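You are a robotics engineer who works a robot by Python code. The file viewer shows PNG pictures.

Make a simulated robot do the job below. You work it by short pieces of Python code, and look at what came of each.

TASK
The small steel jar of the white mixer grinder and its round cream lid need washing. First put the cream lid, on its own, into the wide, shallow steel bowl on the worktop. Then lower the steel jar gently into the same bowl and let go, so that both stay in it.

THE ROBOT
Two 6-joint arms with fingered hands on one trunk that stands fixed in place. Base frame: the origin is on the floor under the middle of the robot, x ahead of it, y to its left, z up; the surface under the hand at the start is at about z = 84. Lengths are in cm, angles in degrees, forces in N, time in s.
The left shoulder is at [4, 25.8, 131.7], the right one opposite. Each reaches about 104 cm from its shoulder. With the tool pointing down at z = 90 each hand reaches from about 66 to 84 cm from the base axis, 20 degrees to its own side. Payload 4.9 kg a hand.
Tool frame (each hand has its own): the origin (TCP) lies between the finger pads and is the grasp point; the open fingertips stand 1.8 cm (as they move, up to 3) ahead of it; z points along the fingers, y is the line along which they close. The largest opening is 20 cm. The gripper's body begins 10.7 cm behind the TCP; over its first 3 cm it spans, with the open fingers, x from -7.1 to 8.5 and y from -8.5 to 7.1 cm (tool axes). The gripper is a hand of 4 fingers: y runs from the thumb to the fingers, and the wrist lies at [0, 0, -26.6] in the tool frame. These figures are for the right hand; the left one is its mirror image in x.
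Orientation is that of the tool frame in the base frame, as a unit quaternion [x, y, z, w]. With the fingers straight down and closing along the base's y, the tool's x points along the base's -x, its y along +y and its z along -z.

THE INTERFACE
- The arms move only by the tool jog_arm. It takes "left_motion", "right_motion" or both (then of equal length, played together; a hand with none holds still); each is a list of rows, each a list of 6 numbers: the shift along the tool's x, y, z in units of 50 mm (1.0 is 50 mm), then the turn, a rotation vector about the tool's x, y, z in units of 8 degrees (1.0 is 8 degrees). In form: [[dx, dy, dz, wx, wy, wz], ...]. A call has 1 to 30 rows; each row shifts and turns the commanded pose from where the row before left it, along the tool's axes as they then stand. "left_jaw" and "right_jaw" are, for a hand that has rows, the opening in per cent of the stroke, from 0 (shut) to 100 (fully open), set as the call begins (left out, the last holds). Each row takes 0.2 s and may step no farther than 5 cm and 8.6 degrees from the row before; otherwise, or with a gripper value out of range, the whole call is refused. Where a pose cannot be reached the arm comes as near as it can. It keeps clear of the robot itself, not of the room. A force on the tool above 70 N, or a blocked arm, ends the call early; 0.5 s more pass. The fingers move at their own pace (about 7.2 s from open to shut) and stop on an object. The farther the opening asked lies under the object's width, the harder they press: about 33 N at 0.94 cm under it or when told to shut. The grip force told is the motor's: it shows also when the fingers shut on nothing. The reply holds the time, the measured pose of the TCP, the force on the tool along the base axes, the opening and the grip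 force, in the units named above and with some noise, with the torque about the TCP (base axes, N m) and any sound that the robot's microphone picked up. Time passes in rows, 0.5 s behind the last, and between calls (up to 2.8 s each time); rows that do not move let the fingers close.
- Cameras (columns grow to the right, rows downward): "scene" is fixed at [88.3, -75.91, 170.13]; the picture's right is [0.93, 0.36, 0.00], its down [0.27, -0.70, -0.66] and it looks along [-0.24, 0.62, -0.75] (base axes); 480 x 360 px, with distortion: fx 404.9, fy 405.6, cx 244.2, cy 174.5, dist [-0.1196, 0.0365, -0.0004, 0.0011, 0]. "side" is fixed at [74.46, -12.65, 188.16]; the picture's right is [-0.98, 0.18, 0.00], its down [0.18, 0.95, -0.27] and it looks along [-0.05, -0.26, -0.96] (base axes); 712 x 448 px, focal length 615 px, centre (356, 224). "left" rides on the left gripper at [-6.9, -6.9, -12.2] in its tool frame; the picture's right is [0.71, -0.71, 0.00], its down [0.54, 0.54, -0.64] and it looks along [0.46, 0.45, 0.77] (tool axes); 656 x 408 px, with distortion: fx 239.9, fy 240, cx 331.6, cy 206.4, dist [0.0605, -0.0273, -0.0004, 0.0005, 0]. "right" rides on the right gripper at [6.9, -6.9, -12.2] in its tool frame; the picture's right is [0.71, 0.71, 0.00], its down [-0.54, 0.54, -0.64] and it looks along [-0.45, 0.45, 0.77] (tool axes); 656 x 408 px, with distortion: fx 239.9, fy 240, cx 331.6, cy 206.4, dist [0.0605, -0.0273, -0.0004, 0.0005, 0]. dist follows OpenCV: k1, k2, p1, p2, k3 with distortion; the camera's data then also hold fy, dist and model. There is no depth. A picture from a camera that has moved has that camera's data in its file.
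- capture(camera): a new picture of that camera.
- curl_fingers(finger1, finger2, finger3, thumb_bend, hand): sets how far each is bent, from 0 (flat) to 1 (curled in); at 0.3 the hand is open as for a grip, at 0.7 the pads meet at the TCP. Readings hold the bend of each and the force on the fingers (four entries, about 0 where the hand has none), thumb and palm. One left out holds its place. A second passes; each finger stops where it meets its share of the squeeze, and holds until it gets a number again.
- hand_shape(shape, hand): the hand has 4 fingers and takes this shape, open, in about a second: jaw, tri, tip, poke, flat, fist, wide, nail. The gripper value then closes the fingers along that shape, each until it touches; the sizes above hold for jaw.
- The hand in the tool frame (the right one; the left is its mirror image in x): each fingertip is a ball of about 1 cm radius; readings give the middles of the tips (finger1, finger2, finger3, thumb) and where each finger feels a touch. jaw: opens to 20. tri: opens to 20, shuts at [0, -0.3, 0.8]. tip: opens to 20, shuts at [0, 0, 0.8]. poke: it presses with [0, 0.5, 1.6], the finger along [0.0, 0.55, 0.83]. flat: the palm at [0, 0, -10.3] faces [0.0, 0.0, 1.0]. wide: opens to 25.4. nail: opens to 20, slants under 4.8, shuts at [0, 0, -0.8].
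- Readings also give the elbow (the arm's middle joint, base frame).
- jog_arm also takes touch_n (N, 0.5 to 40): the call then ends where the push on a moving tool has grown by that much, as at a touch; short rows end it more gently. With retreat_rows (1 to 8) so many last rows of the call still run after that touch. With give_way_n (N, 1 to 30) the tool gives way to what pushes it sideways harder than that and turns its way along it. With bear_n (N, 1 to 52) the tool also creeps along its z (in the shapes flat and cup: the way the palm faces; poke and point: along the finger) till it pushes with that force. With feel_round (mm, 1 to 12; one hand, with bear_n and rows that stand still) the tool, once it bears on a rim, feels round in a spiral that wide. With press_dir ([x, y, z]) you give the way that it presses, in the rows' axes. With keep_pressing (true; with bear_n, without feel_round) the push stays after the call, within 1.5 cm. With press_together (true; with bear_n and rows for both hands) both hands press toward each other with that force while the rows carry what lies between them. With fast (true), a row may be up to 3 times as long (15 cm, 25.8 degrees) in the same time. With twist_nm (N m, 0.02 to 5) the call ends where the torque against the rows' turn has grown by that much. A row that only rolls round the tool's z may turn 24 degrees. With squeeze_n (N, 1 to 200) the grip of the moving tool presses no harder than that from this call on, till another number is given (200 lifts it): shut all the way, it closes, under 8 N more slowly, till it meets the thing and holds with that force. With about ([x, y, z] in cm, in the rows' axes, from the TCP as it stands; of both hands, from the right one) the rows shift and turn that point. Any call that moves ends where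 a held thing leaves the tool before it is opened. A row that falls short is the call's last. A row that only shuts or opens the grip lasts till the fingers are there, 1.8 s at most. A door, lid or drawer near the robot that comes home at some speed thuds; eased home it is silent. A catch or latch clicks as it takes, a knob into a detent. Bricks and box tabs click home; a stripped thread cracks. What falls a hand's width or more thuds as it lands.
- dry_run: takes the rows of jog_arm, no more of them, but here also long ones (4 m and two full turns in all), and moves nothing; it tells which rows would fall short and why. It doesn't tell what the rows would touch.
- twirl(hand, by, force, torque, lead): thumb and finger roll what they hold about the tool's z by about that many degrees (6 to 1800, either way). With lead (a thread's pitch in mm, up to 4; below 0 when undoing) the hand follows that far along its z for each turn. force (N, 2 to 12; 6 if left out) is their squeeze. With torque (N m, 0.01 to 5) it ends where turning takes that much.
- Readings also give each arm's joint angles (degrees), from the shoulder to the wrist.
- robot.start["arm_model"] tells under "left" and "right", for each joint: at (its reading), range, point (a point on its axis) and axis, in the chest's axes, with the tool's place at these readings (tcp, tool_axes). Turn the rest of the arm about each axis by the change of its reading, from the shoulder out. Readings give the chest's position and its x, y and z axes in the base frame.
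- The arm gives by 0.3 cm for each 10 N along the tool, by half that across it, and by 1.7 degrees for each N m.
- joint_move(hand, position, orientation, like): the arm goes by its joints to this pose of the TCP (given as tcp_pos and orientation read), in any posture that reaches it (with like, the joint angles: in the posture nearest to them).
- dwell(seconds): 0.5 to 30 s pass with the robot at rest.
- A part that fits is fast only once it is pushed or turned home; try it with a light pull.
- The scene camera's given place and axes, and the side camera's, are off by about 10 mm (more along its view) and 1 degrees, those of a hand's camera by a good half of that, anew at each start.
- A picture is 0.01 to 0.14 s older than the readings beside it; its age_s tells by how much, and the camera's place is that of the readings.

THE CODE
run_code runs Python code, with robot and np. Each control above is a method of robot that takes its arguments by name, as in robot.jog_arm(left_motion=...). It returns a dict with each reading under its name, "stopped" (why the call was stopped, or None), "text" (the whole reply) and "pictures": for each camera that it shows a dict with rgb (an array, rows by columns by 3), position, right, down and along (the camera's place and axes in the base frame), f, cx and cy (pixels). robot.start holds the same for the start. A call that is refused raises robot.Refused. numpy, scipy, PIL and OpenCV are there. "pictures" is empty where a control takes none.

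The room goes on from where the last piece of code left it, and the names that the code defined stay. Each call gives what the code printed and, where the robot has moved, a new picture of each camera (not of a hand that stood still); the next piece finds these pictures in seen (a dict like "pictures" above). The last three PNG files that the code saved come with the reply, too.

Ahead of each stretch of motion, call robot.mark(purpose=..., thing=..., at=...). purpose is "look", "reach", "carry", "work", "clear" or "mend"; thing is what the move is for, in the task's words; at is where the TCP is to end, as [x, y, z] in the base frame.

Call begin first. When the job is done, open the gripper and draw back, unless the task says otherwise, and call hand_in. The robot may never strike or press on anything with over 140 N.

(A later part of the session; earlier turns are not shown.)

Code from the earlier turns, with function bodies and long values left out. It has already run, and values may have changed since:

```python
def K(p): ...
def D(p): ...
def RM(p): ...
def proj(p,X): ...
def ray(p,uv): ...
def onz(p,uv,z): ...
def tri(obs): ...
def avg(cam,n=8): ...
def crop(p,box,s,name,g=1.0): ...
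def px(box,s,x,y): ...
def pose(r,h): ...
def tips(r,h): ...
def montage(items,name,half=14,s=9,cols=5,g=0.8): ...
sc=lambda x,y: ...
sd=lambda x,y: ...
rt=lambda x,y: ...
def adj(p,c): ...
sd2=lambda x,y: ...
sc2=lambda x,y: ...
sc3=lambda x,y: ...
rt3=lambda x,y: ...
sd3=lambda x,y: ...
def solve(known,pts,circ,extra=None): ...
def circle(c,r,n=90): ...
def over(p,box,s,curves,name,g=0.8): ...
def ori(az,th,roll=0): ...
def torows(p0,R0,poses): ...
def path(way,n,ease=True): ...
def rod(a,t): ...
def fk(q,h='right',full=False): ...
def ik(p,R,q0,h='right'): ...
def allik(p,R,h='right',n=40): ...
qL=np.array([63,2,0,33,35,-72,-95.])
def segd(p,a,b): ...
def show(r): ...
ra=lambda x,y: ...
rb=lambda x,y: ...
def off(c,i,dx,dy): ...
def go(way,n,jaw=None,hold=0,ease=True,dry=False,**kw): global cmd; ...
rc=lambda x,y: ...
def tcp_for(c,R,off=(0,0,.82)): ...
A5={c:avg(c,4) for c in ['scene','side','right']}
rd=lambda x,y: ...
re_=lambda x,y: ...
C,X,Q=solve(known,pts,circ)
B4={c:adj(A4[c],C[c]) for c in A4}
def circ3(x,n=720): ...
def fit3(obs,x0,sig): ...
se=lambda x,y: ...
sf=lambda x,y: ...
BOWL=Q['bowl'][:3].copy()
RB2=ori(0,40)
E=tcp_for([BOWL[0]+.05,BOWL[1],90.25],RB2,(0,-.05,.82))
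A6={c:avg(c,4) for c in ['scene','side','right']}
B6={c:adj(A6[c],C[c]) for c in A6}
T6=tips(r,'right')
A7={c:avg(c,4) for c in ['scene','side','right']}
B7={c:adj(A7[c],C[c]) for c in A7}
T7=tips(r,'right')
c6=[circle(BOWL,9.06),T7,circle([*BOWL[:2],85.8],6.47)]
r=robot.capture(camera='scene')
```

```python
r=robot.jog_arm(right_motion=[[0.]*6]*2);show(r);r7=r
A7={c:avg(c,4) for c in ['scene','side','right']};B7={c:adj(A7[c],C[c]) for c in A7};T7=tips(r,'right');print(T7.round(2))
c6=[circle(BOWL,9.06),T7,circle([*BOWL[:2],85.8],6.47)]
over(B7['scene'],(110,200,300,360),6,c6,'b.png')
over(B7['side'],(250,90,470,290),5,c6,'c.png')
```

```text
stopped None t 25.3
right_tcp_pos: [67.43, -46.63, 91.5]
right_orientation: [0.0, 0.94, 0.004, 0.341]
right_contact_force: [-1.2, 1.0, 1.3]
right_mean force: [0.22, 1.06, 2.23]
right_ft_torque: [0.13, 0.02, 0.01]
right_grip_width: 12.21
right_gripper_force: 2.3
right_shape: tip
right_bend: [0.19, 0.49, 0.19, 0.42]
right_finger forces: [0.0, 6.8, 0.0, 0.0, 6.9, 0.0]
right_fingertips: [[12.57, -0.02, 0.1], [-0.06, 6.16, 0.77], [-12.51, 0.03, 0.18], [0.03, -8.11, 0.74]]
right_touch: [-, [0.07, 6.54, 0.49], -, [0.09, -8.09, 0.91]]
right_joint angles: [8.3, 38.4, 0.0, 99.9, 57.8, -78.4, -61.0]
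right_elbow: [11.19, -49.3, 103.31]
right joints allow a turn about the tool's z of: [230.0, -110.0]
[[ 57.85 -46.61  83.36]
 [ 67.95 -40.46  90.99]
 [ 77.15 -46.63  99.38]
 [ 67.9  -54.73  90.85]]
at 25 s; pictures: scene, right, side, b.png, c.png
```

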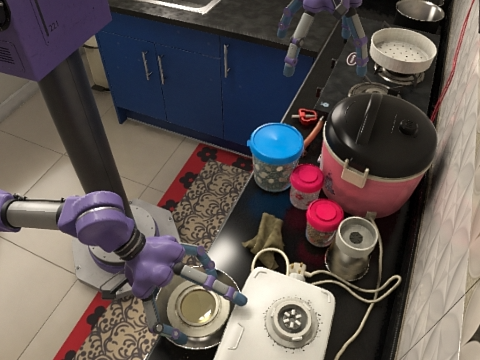

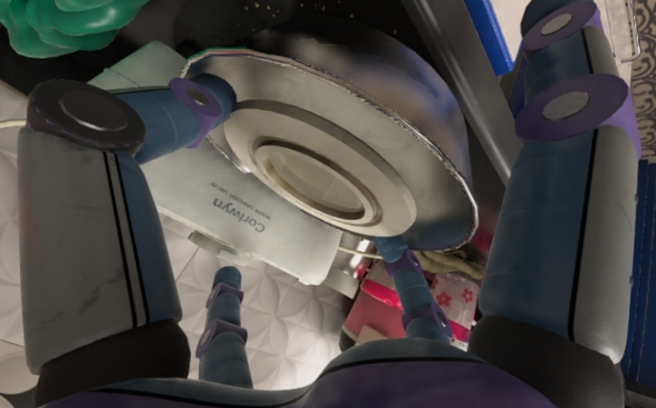

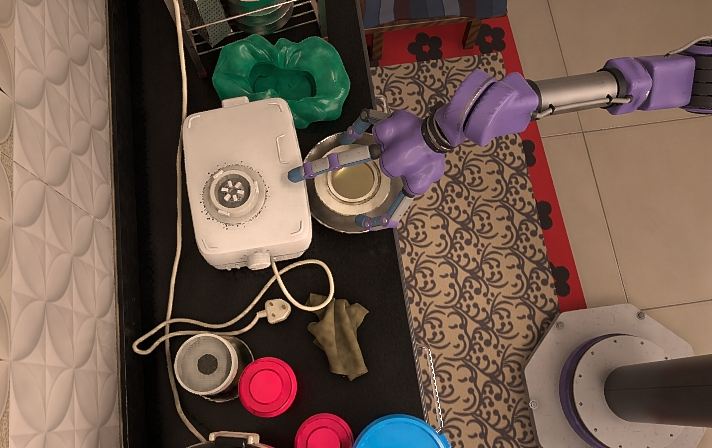

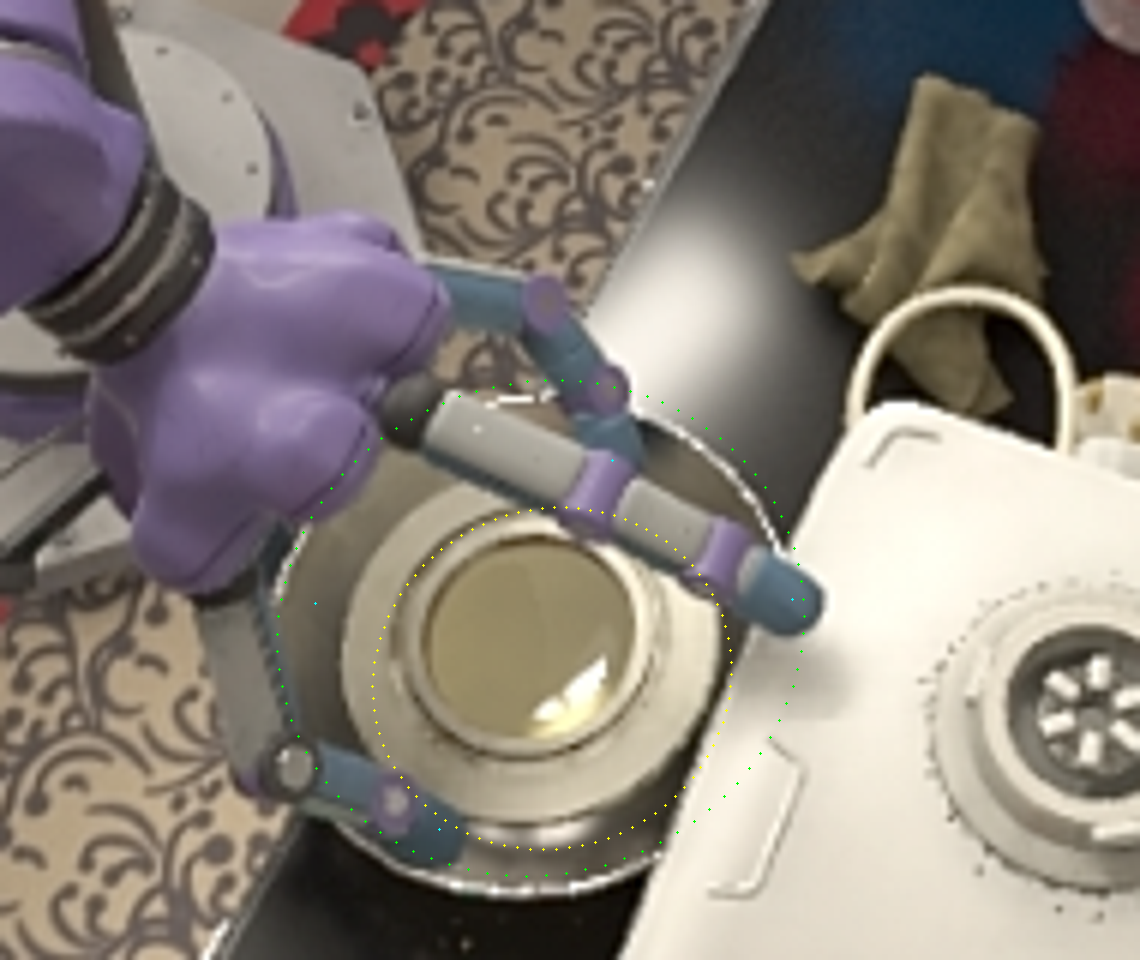

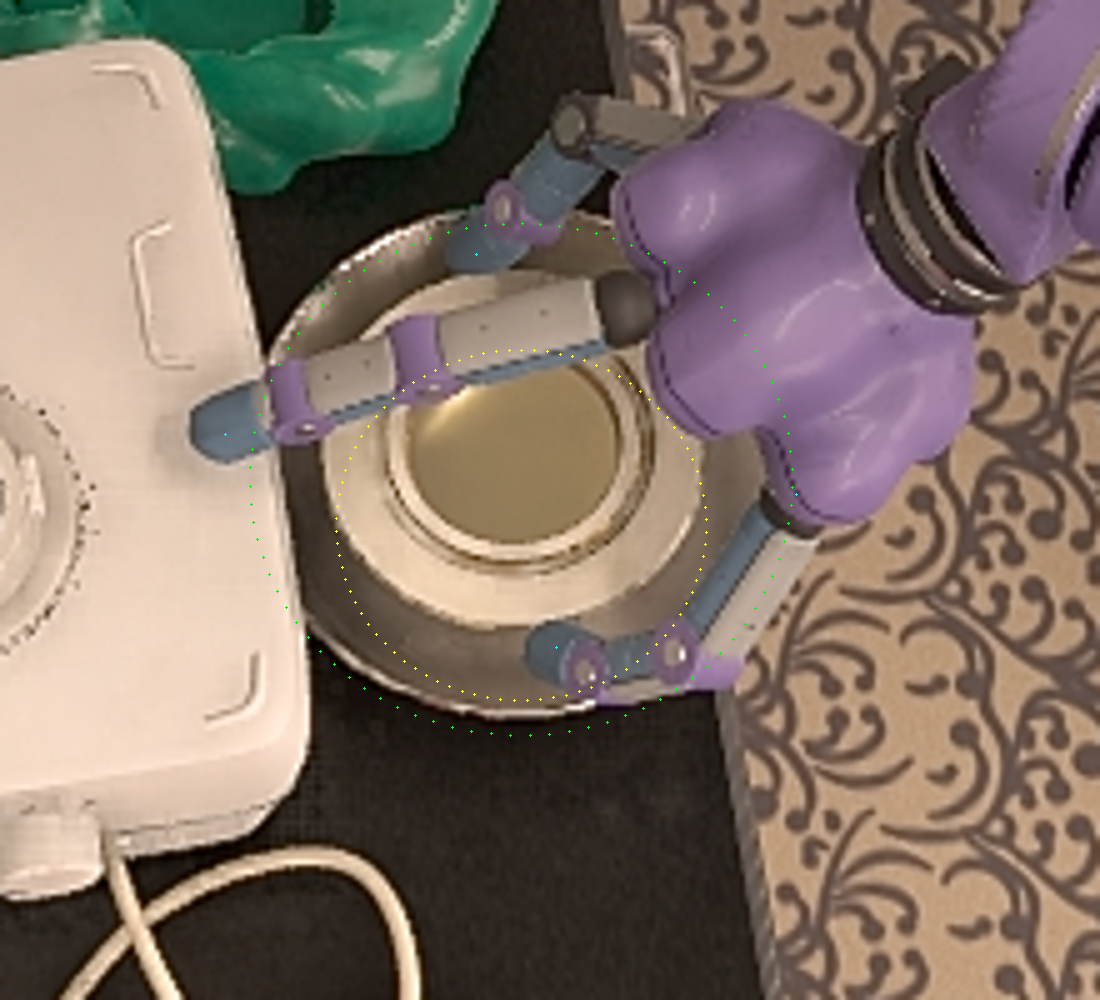

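```python
robot.mark(purpose='mend',thing='cream lid',at=[67.4,-46.6,92.4])
cmd=(np.array([67.42,-46.63,91.42]),RB2)
ps=path([cmd,(cmd[0]+[0,0,1.0],RB2)],3)
r=robot.jog_arm(right_motion=[[0.]*6]*3+torows(*cmd,ps),right_jaw=57,squeeze_n=8);cmd=ps[-1];show(r)
A7={c:avg(c,4) for c in ['scene','side','right']};B7={c:adj(A7[c],C[c]) for c in A7};T7=tips(r,'right');print(T7.round(2))
c6=[circle(BOWL,9.06),T7,circle(BOWL+[0,-.65,0],9.06)]
over(B7['right'],(100,0,560,330),3,c6,'a.png')
over(B7['side'],(250,90,470,290),5,c6,'c.png')
```

```text
stopped None t 27.0
right_tcp_pos: [67.31, -46.64, 92.44]
right_orientation: [0.002, 0.94, 0.001, 0.341]
right_contact_force: [0.8, -1.5, -0.5]
right_ft_torque: [0.01, 0.02, -0.03]
right_grip_width: 12.04
right_gripper_force: 8.0
right_shape: tip
right_bend: [0.26, 0.49, 0.26, 0.43]
right_finger forces: [0.0, 7.3, 0.1, 0.1, 7.2, 0.0]
right_fingertips: [[11.54, 0.0, 0.61], [0.04, 6.23, 0.88], [-11.46, -0.02, 0.63], [0.04, -7.9, 0.81]]
right_touch: [-, [-0.1, 5.52, 0.88], -, [-0.01, -7.11, 0.76]]
right_joint angles: [8.7, 39.1, 0.0, 100.8, 58.5, -79.7, -59.9]
right_elbow: [11.66, -49.51, 103.64]
right joints allow a turn about the tool's z of: [230.0, -110.0]
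[[ 58.85 -46.59  84.57]
 [ 67.86 -40.41  91.76]
 [ 76.51 -46.71  99.3 ]
 [ 67.77 -54.54  91.77]]
at 27 s; pictures: scene, right, side, a.png, c.png
```

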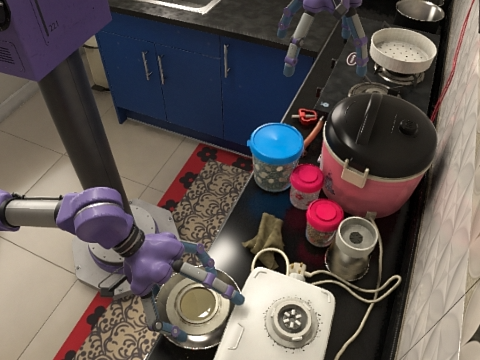

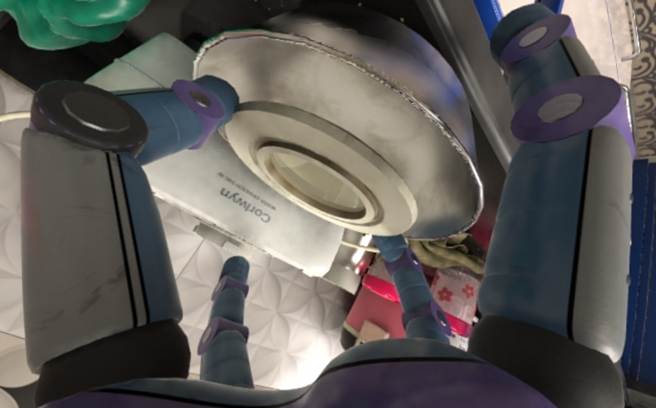

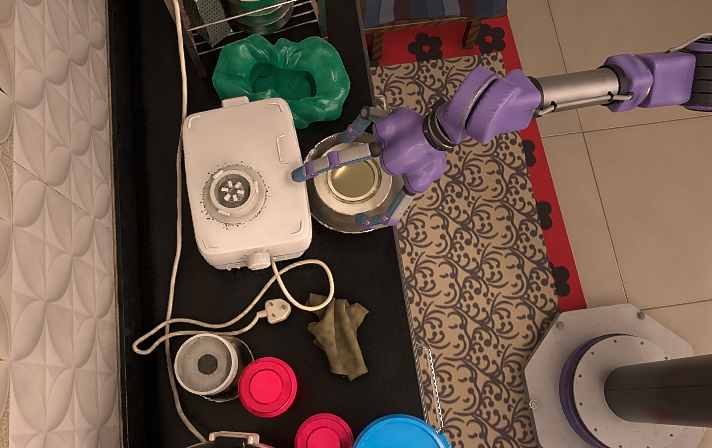

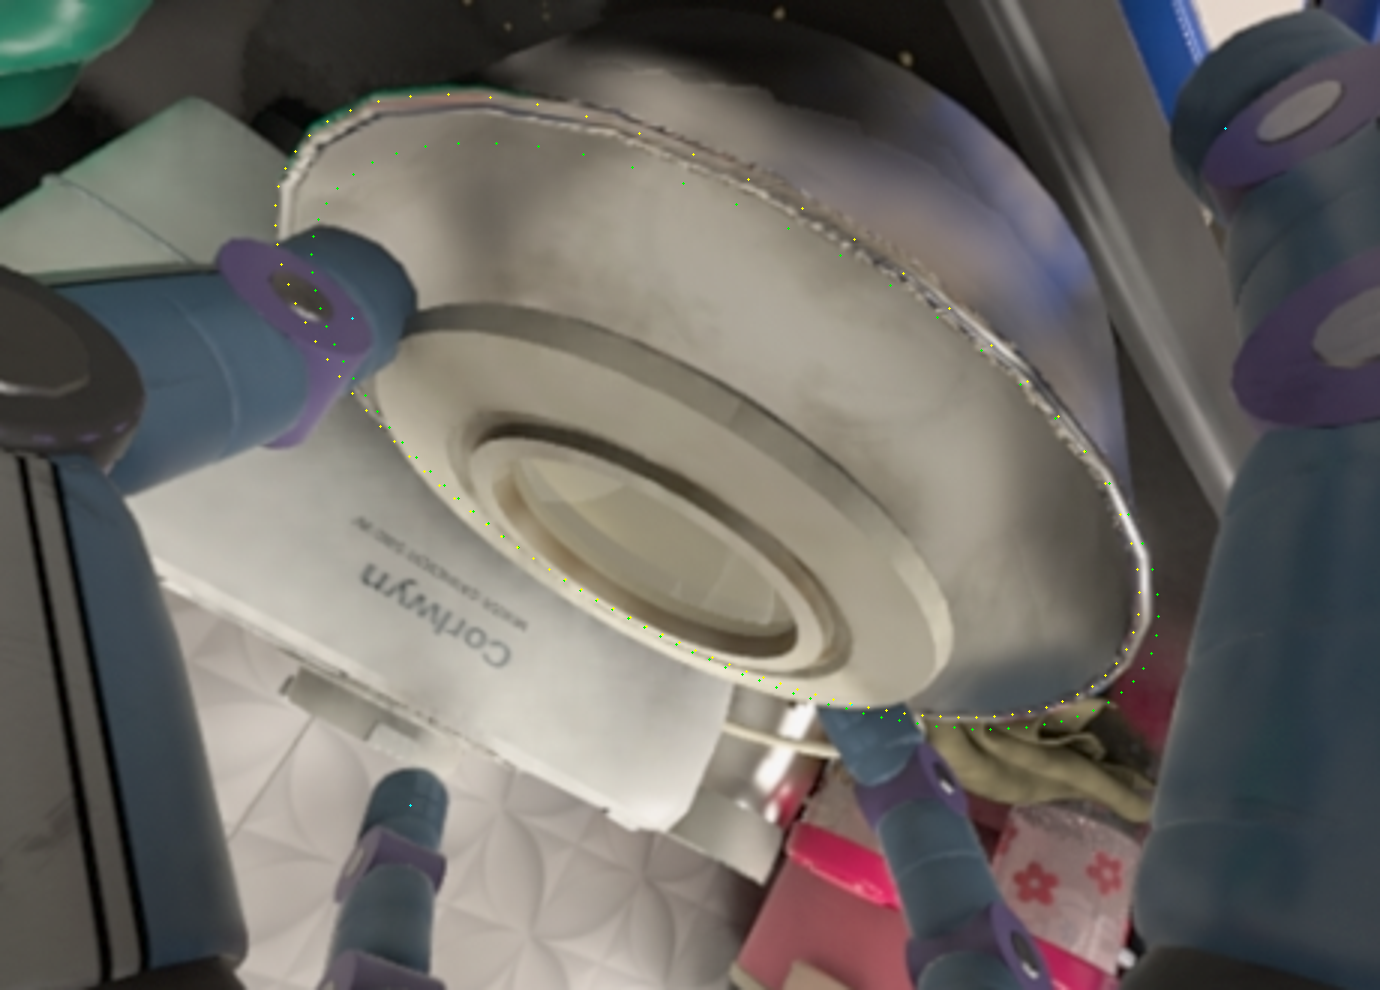

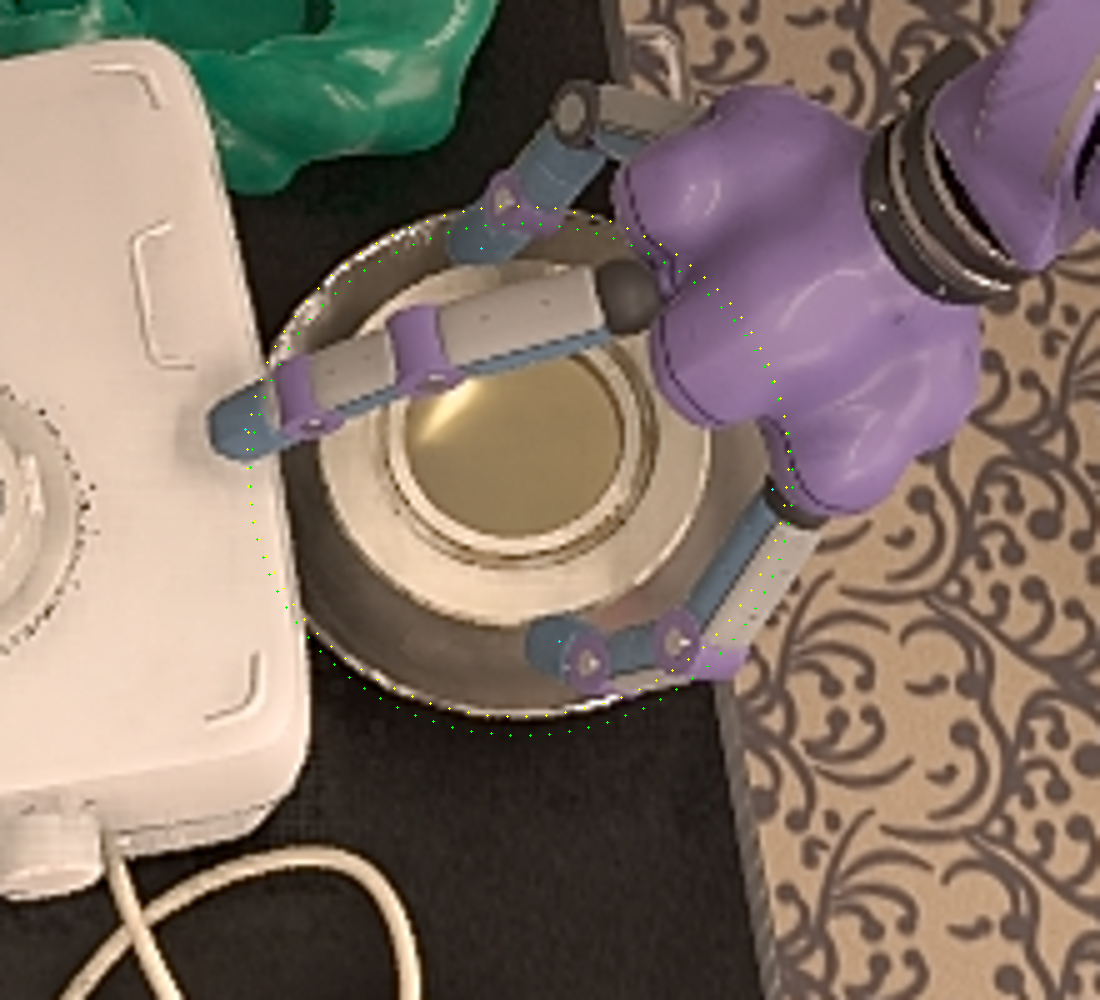

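```python
robot.mark(purpose='clear',thing='cream lid',at=[67.4,-46.6,92.4])
r=robot.jog_arm(right_motion=[[0.]*6]*5,right_jaw=66);show(r);r8=r
A8={c:avg(c,4) for c in ['scene','side','right']};B8={c:adj(A8[c],C[c]) for c in A8};T8=tips(r,'right');print(T8.round(2))
c6=[circle(BOWL,9.06),T8,circle([BOWL[0],BOWL[1]-.6,86.3],6.47)]
over(B8['scene'],(110,200,300,360),6,c6,'b.png')
over(B8['side'],(250,90,470,290),5,c6,'c.png')
```

```text
stopped None t 28.7
right_tcp_pos: [67.32, -46.63, 92.42]
right_orientation: [0.002, 0.94, 0.001, 0.341]
right_contact_force: [0.1, 0.8, -0.4]
right_mean force: [0.16, -0.28, 0.15]
right_ft_torque: [0.0, -0.02, 0.04]
right_grip_width: 12.93
right_gripper_force: 0.0
right_shape: tip
right_bend: [0.0, 0.46, 0.0, 0.43]
right_finger forces: [0.0, 0.1, 0.0, 0.1, 0.1, 0.0]
right_fingertips: [[14.31, 0.02, -1.07], [0.04, 7.13, 0.89], [-14.46, 0.0, -1.21], [0.0, -7.7, 0.91]]
right_joint angles: [8.7, 39.1, 0.0, 100.8, 58.5, -79.6, -59.9]
right_elbow: [11.68, -49.13, 103.56]
right joints allow a turn about the tool's z of: [230.0, -110.0]
[[ 55.65 -46.55  84.07]
 [ 67.88 -39.5   91.73]
 [ 77.64 -46.69 102.62]
 [ 67.88 -54.33  91.7 ]]
at 29 s; pictures: scene, right, side, b.png, c.png
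```

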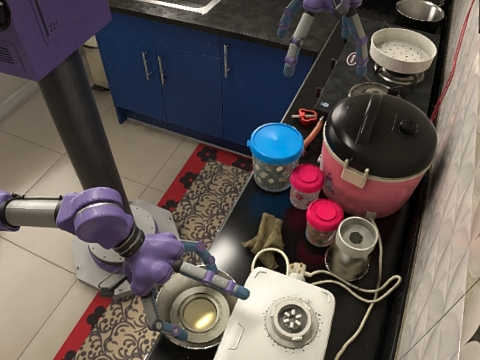

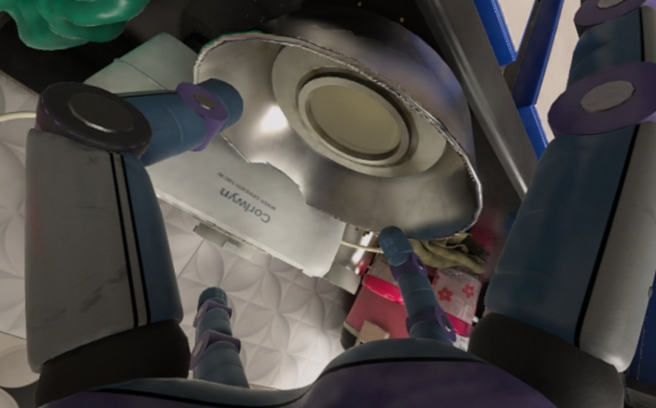

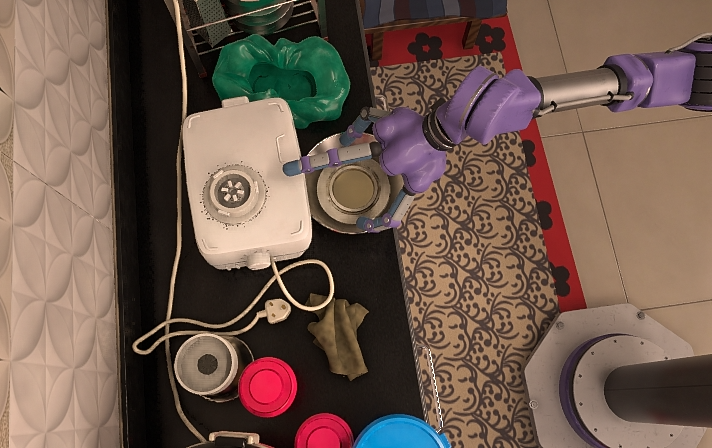

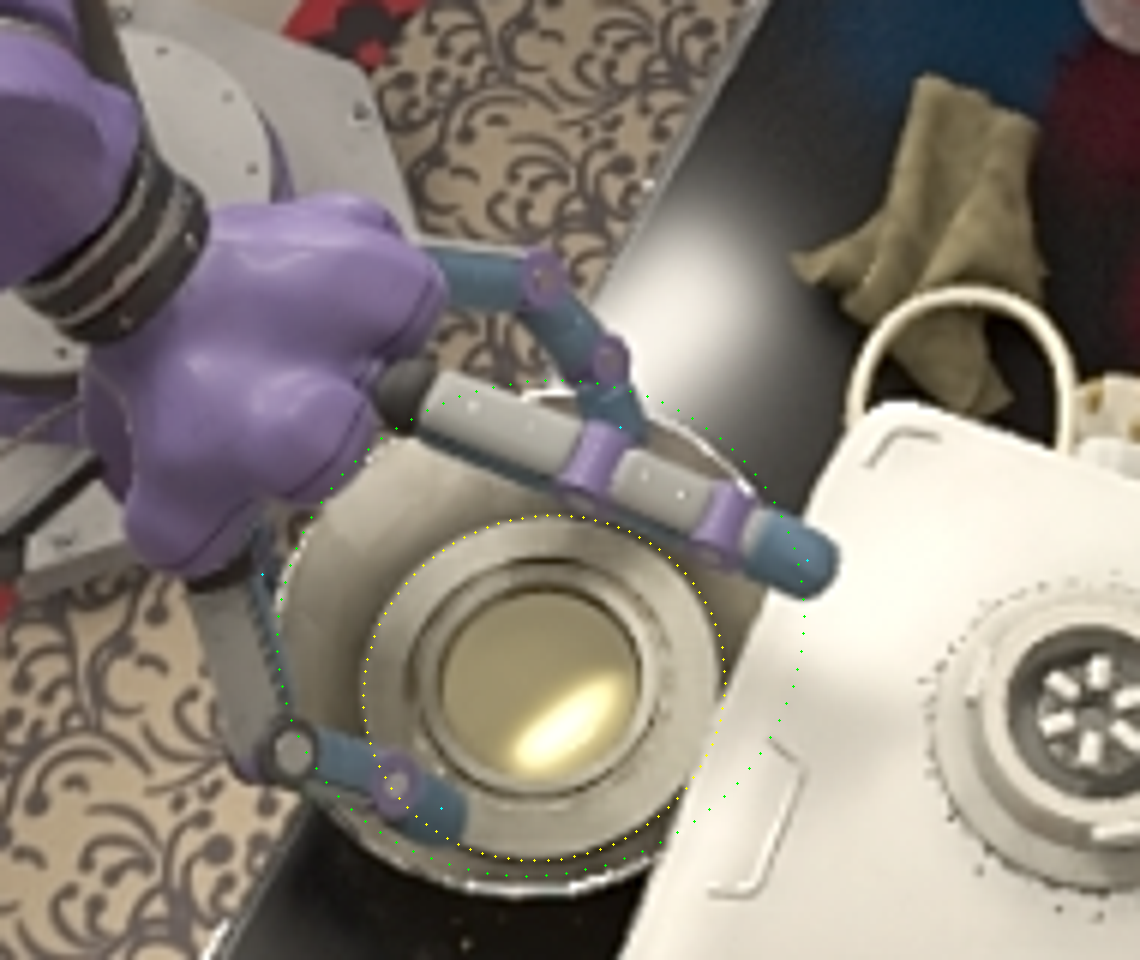

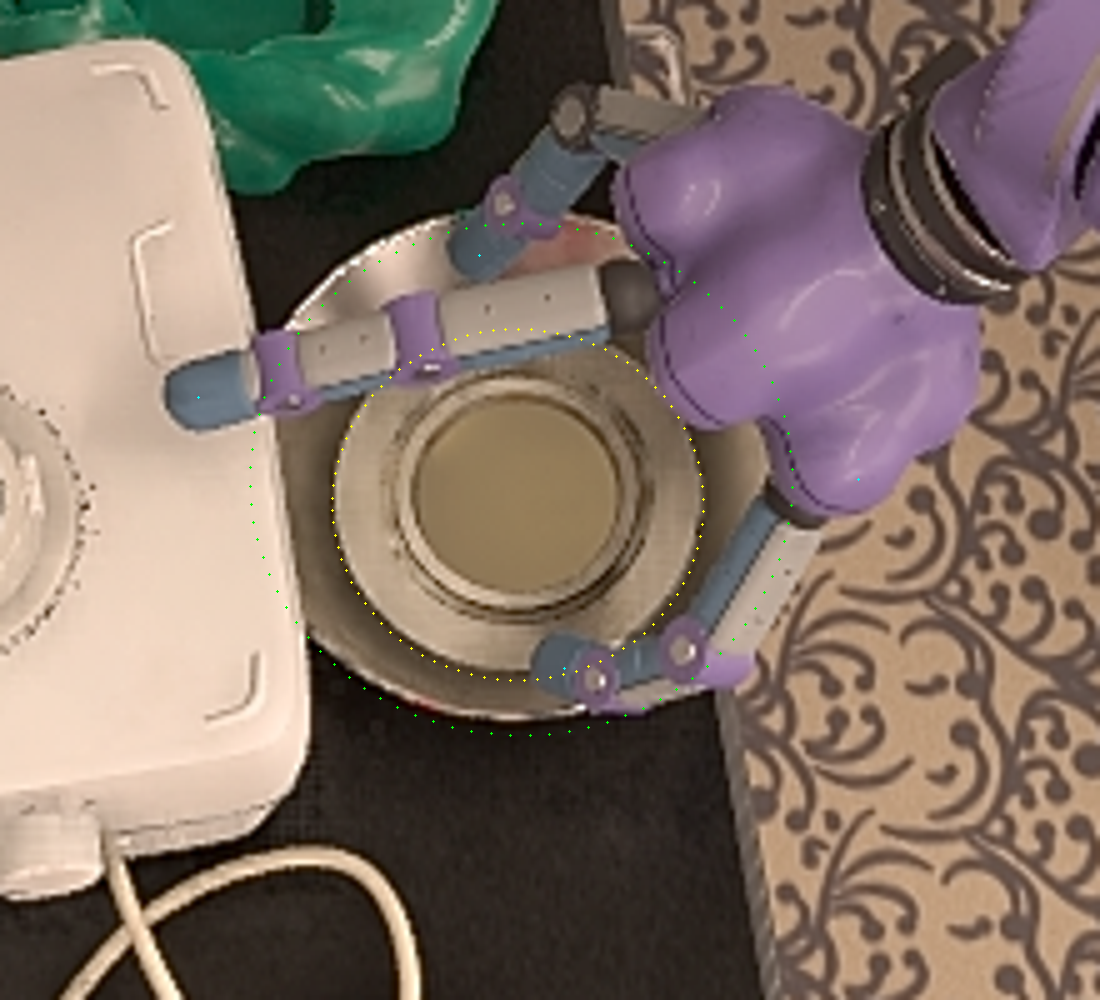

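```python
B5={c:adj(A5[c],C[c]) for c in A5}
sg=lambda x,y:px((160,315),7,x,y);sh=lambda x,y:px((300,195),10,x,y)
jt=fit3([(B5['side'],[sg(*q) for q in [(97,355),(150,205),(320,124),(450,170),(150,490),(300,564)]]),
 (B5['scene'],[sh(*q) for q in [(382,345),(430,248),(550,212),(700,270),(783,410),(625,556),(480,505),(740,512)]]),
 (B4['right'],[re_(*q) for q in [(597,440),(630,388),(710,371),(820,388),(930,445),(1005,530),(1030,620)]])],[95,-21.7,96,4.4,0,0],[5,5,5,1,.3,.3])
jb=fit3([(B5['side'],[sg(*q) for q in [(546,340),(520,235),(500,480)]]),
 (B5['scene'],[sh(*q) for q in [(357,440),(410,555),(500,615),(590,630),(680,605)]]),
 (B4['right'],[re_(*q) for q in [(720,260),(830,226),(950,255),(1045,345),(1086,460)]])],[*jt[:2],92.8,4.4,0,0],[.1,.1,5,1,.3,.3])
crop(A8['right'],(180,10,500,250),4,'a.png',.7)
```

```text
[ 9.492e+01 -2.180e+01  9.602e+01  4.440e+00 -5.000e-02 -1.000e-02] rms 0.47
[ 9.495e+01 -2.179e+01  9.254e+01  4.320e+00  0.000e+00  1.000e-02] rms 0.35
at 29 s; pictures: a.png
```

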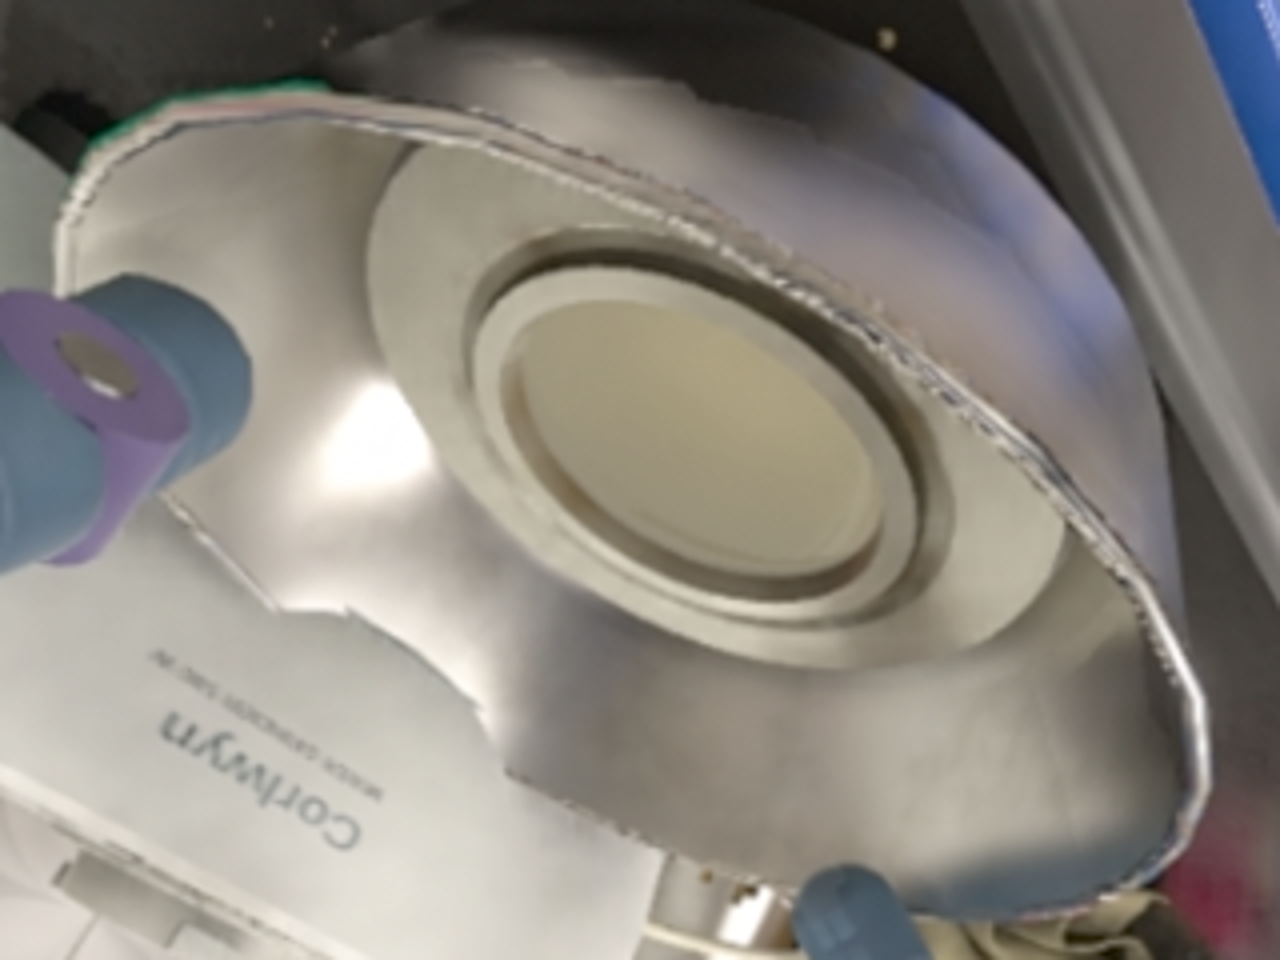

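```python
rf=lambda x,y:px((180,10),4,x,y)
lf_=fit3([(B8['right'],[rf(*q) for q in [(410,155),(368,260),(385,365),(545,567),(680,635),(850,668),(980,642),(1060,550)]]),
 (B8['side'],[se(*q) for q in [(334,495),(385,625),(500,675),(660,610),(700,495)]]),(B8['scene'],[sf(*q) for q in [(364,690),(545,517),(726,685),(535,861),(420,565),(680,575)]])],[68,-47.3,86.3,6.47,0,0],[5,5,5,.05,20,20])
RJ=ori(11,40);JAR=np.array([94.93,-21.76,94.1]);GJ=tcp_for(JAR,RJ)
way=[(cmd[0]+[0,.4,6],RB2),(np.array([71,-38.5,104.5]),ori(3,40)),(GJ-RJ.apply([0,0,14])+[0,-.7,0],RJ),(GJ-RJ.apply([0,0,7]),RJ),(GJ,RJ)]
ps=go(way,24,dry=True)
q,e=ik(GJ,RJ,qL);print(q.round(0),e)
assert e<.05 and q[3]>15
robot.mark(purpose='reach',thing='steel jar',at=[float(v) for v in GJ.round(1)])
r=go(way,24,jaw=57);r9=r
A9={c:avg(c,4) for c in ['scene','side','right']};B9={c:adj(A9[c],C[c]) for c in A9};T9=tips(r,'right');print(T9.round(2))
c9=[circ3(jt,90),circ3(jb,90),T9]
over(B9['right'],(150,0,560,330),3,c9,'a.png')
over(B9['scene'],(280,160,420,300),7,c9,'b.png')
over(B9['side'],(110,270,330,448),5,c9,'c.png')
```

```text
[ 67.93 -47.29  86.51   6.45  -1.23   0.1 ] rms 0.39
every row is in reach
right fingertips at the last pose, as now bent (base frame): [[83.0, -24.0, 86.3], [93.6, -14.7, 94.0], [104.6, -19.8, 104.8], [96.5, -29.3, 93.9]]
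[ 59.  -1.   0.  35.  25. -64. -85.] 5.753523726869658e-14
stopped None t 33.9
right_tcp_pos: [94.45, -21.84, 94.68]
right_orientation: [-0.091, 0.935, 0.031, 0.342]
right_contact_force: [0.6, -0.7, 0.3]
right_ft_torque: [0.02, 0.02, 0.01]
right_grip_width: 11.38
right_gripper_force: 0.0
right_shape: tip
right_bend: [0.0, 0.47, 0.0, 0.47]
right_finger forces: [0.0, 0.1, 0.0, 0.0, 0.0, 0.0]
right_fingertips: [[14.49, -0.01, -1.06], [-0.01, 6.51, 0.78], [-14.5, -0.05, -1.44], [0.02, -6.78, 0.79]]
right_joint angles: [59.2, -0.6, 0.0, 34.8, 25.3, -64.1, -85.7]
right_elbow: [37.8, -25.42, 115.63]
right joints allow a turn about the tool's z of: [250.0, -80.0]
cmd [ 94.41 -21.86  94.73]
[[ 82.92 -24.13  86.15]
 [ 93.71 -15.36  94.06]
 [104.42 -19.9  105.13]
 [ 96.23 -28.4   94.09]]
at 34 s; pictures: scene, right, side, a.png, b.png, c.png
```

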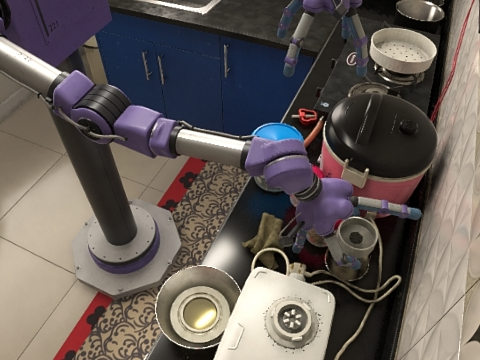

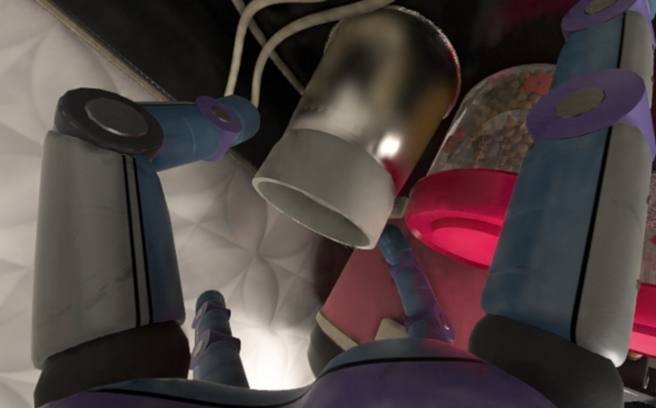

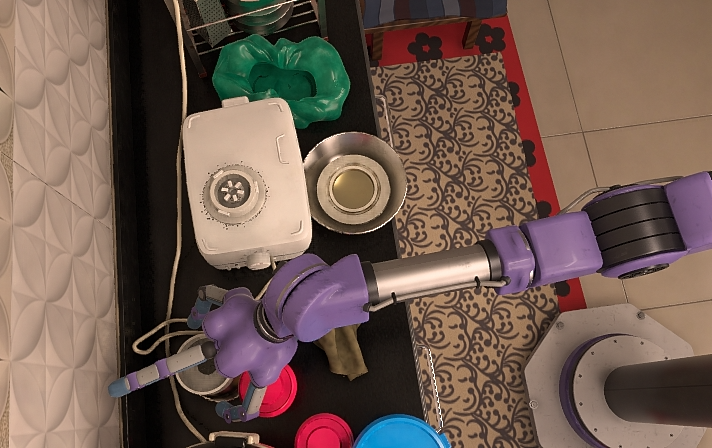

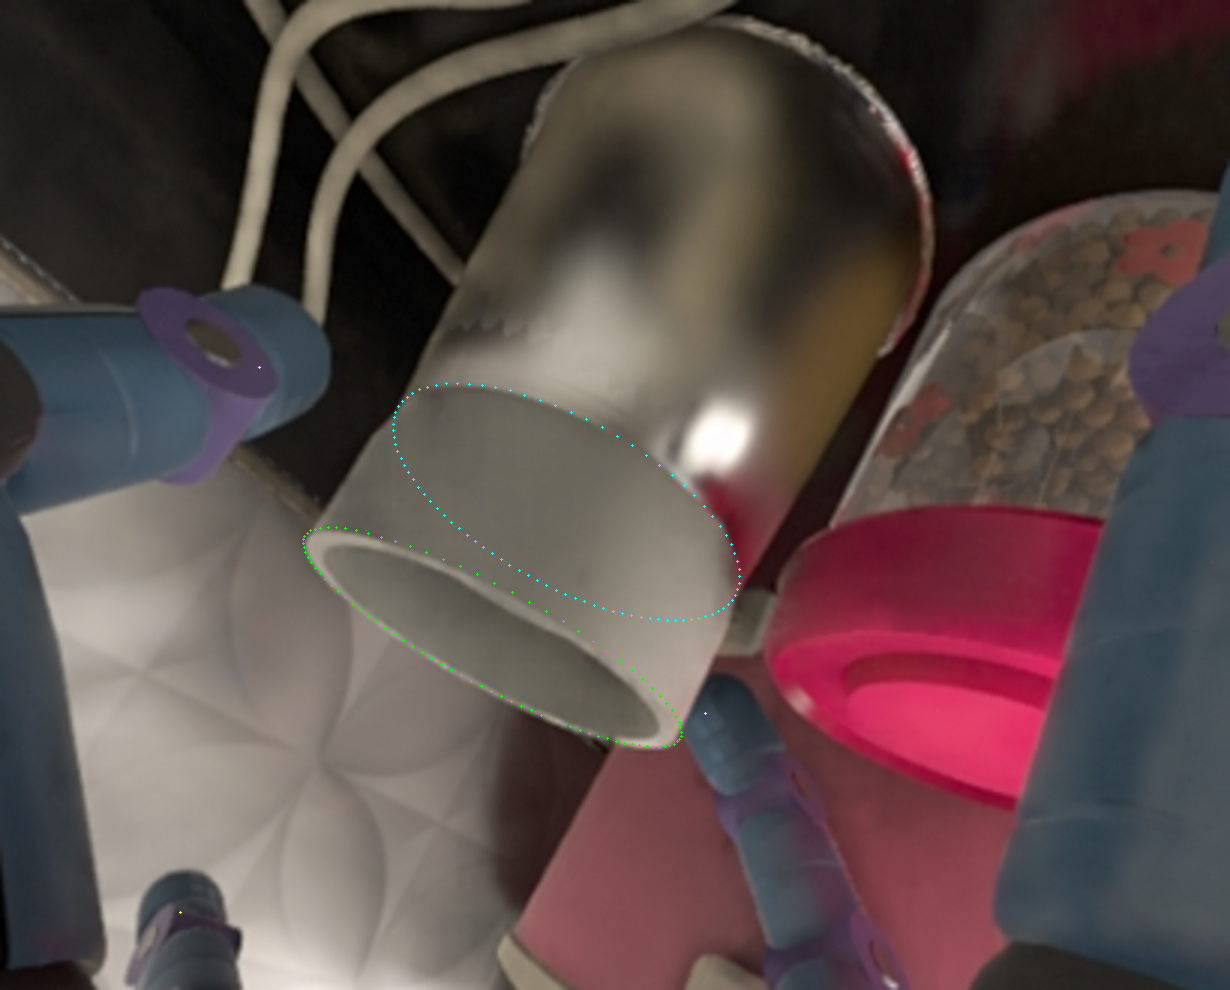

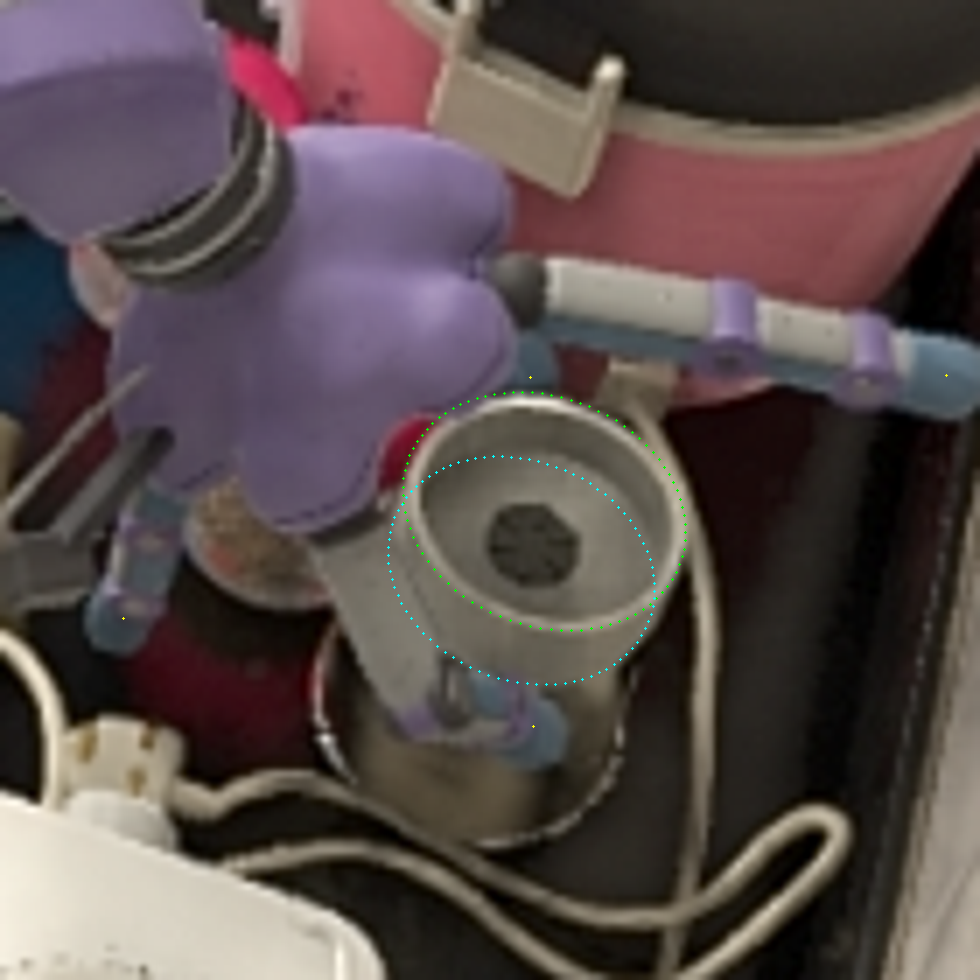

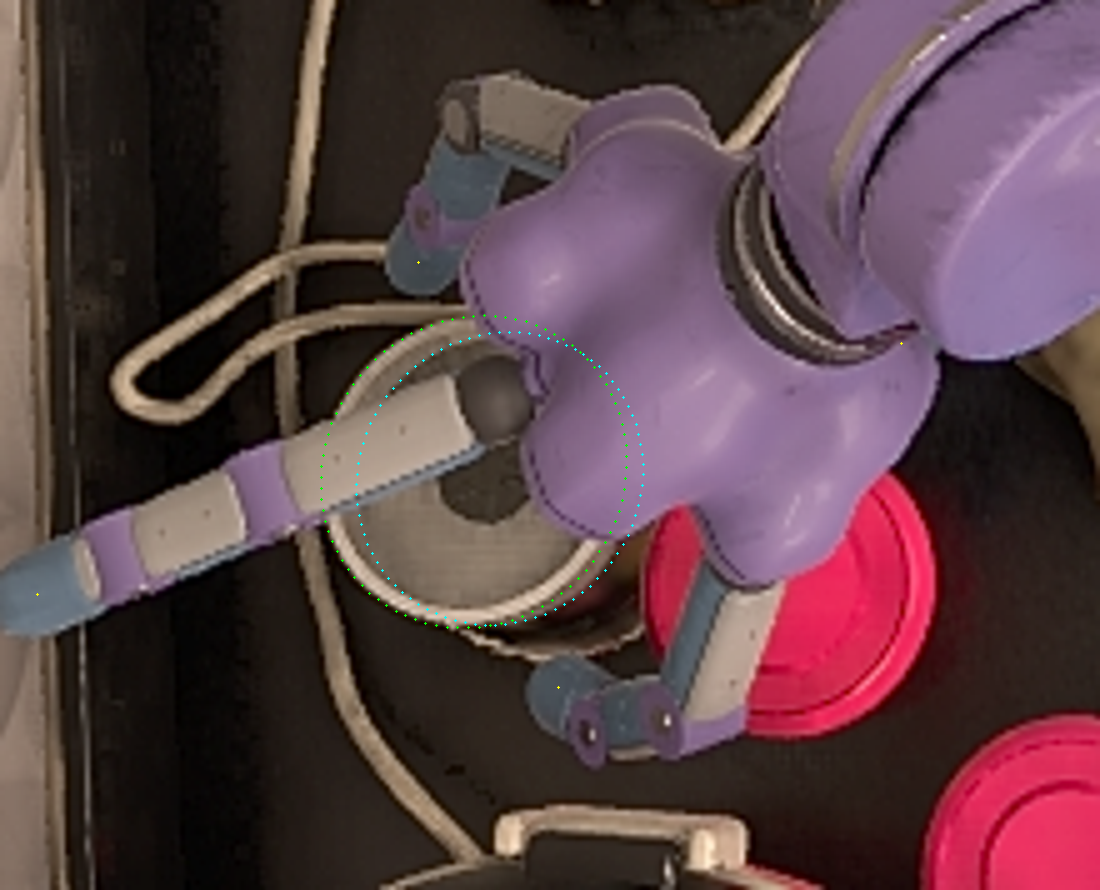

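```python
r=robot.jog_arm(right_motion=[[0.]*6],right_jaw=48,squeeze_n=26)
r=robot.curl_fingers(finger1=0,finger2=0.6,finger3=0,thumb_bend=0.6,hand='right');show(r)
def look(r,curves,boxes,n=4):
    Ax={c:avg(c,n) for c in ['scene','side','right']};Bx={c:adj(Ax[c],C[c]) for c in Ax};T=tips(r,'right');print(T.round(2))
    for (c,box,s),nm in zip(boxes,'abc'): over(Bx[c],box,s,curves+[T],nm+'.png')
    return Bx,T
B10,T10=look(r,c9[:2],[('right',(150,0,560,330),3),('side',(110,270,330,448),5)])
```

```text
stopped None t 36.5
right_tcp_pos: [94.43, -21.97, 94.9]
right_orientation: [-0.09, 0.935, 0.033, 0.342]
right_contact_force: [-0.7, -1.7, 4.8]
right_mean force: [-0.08, -1.01, 1.22]
right_ft_torque: [0.12, -0.03, -0.01]
right_grip_width: 13.63
right_gripper_force: 15.6
right_shape: fingers
right_bend: [0.0, 0.47, 0.0, 0.61]
right_finger forces: [0.1, 14.1, 0.0, 0.1, 16.4, 0.0]
right_fingertips: [[14.74, 0.04, -1.48], [-0.17, 6.77, 1.29], [-14.51, -0.05, -1.19], [-0.02, -3.14, 0.76]]
right_touch: [-, [-0.16, 6.1, 1.25], -, [-0.02, -2.39, 0.7]]
right_joint angles: [59.2, -0.5, 0.0, 35.2, 25.7, -64.3, -85.6]
right_elbow: [37.94, -25.57, 115.62]
[[ 82.43 -24.26  86.52]
 [ 94.08 -15.14  94.03]
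 [104.57 -20.05 105.17]
 [ 95.53 -24.96  94.33]]
at 37 s; pictures: scene, right, side, a.png, b.png
```

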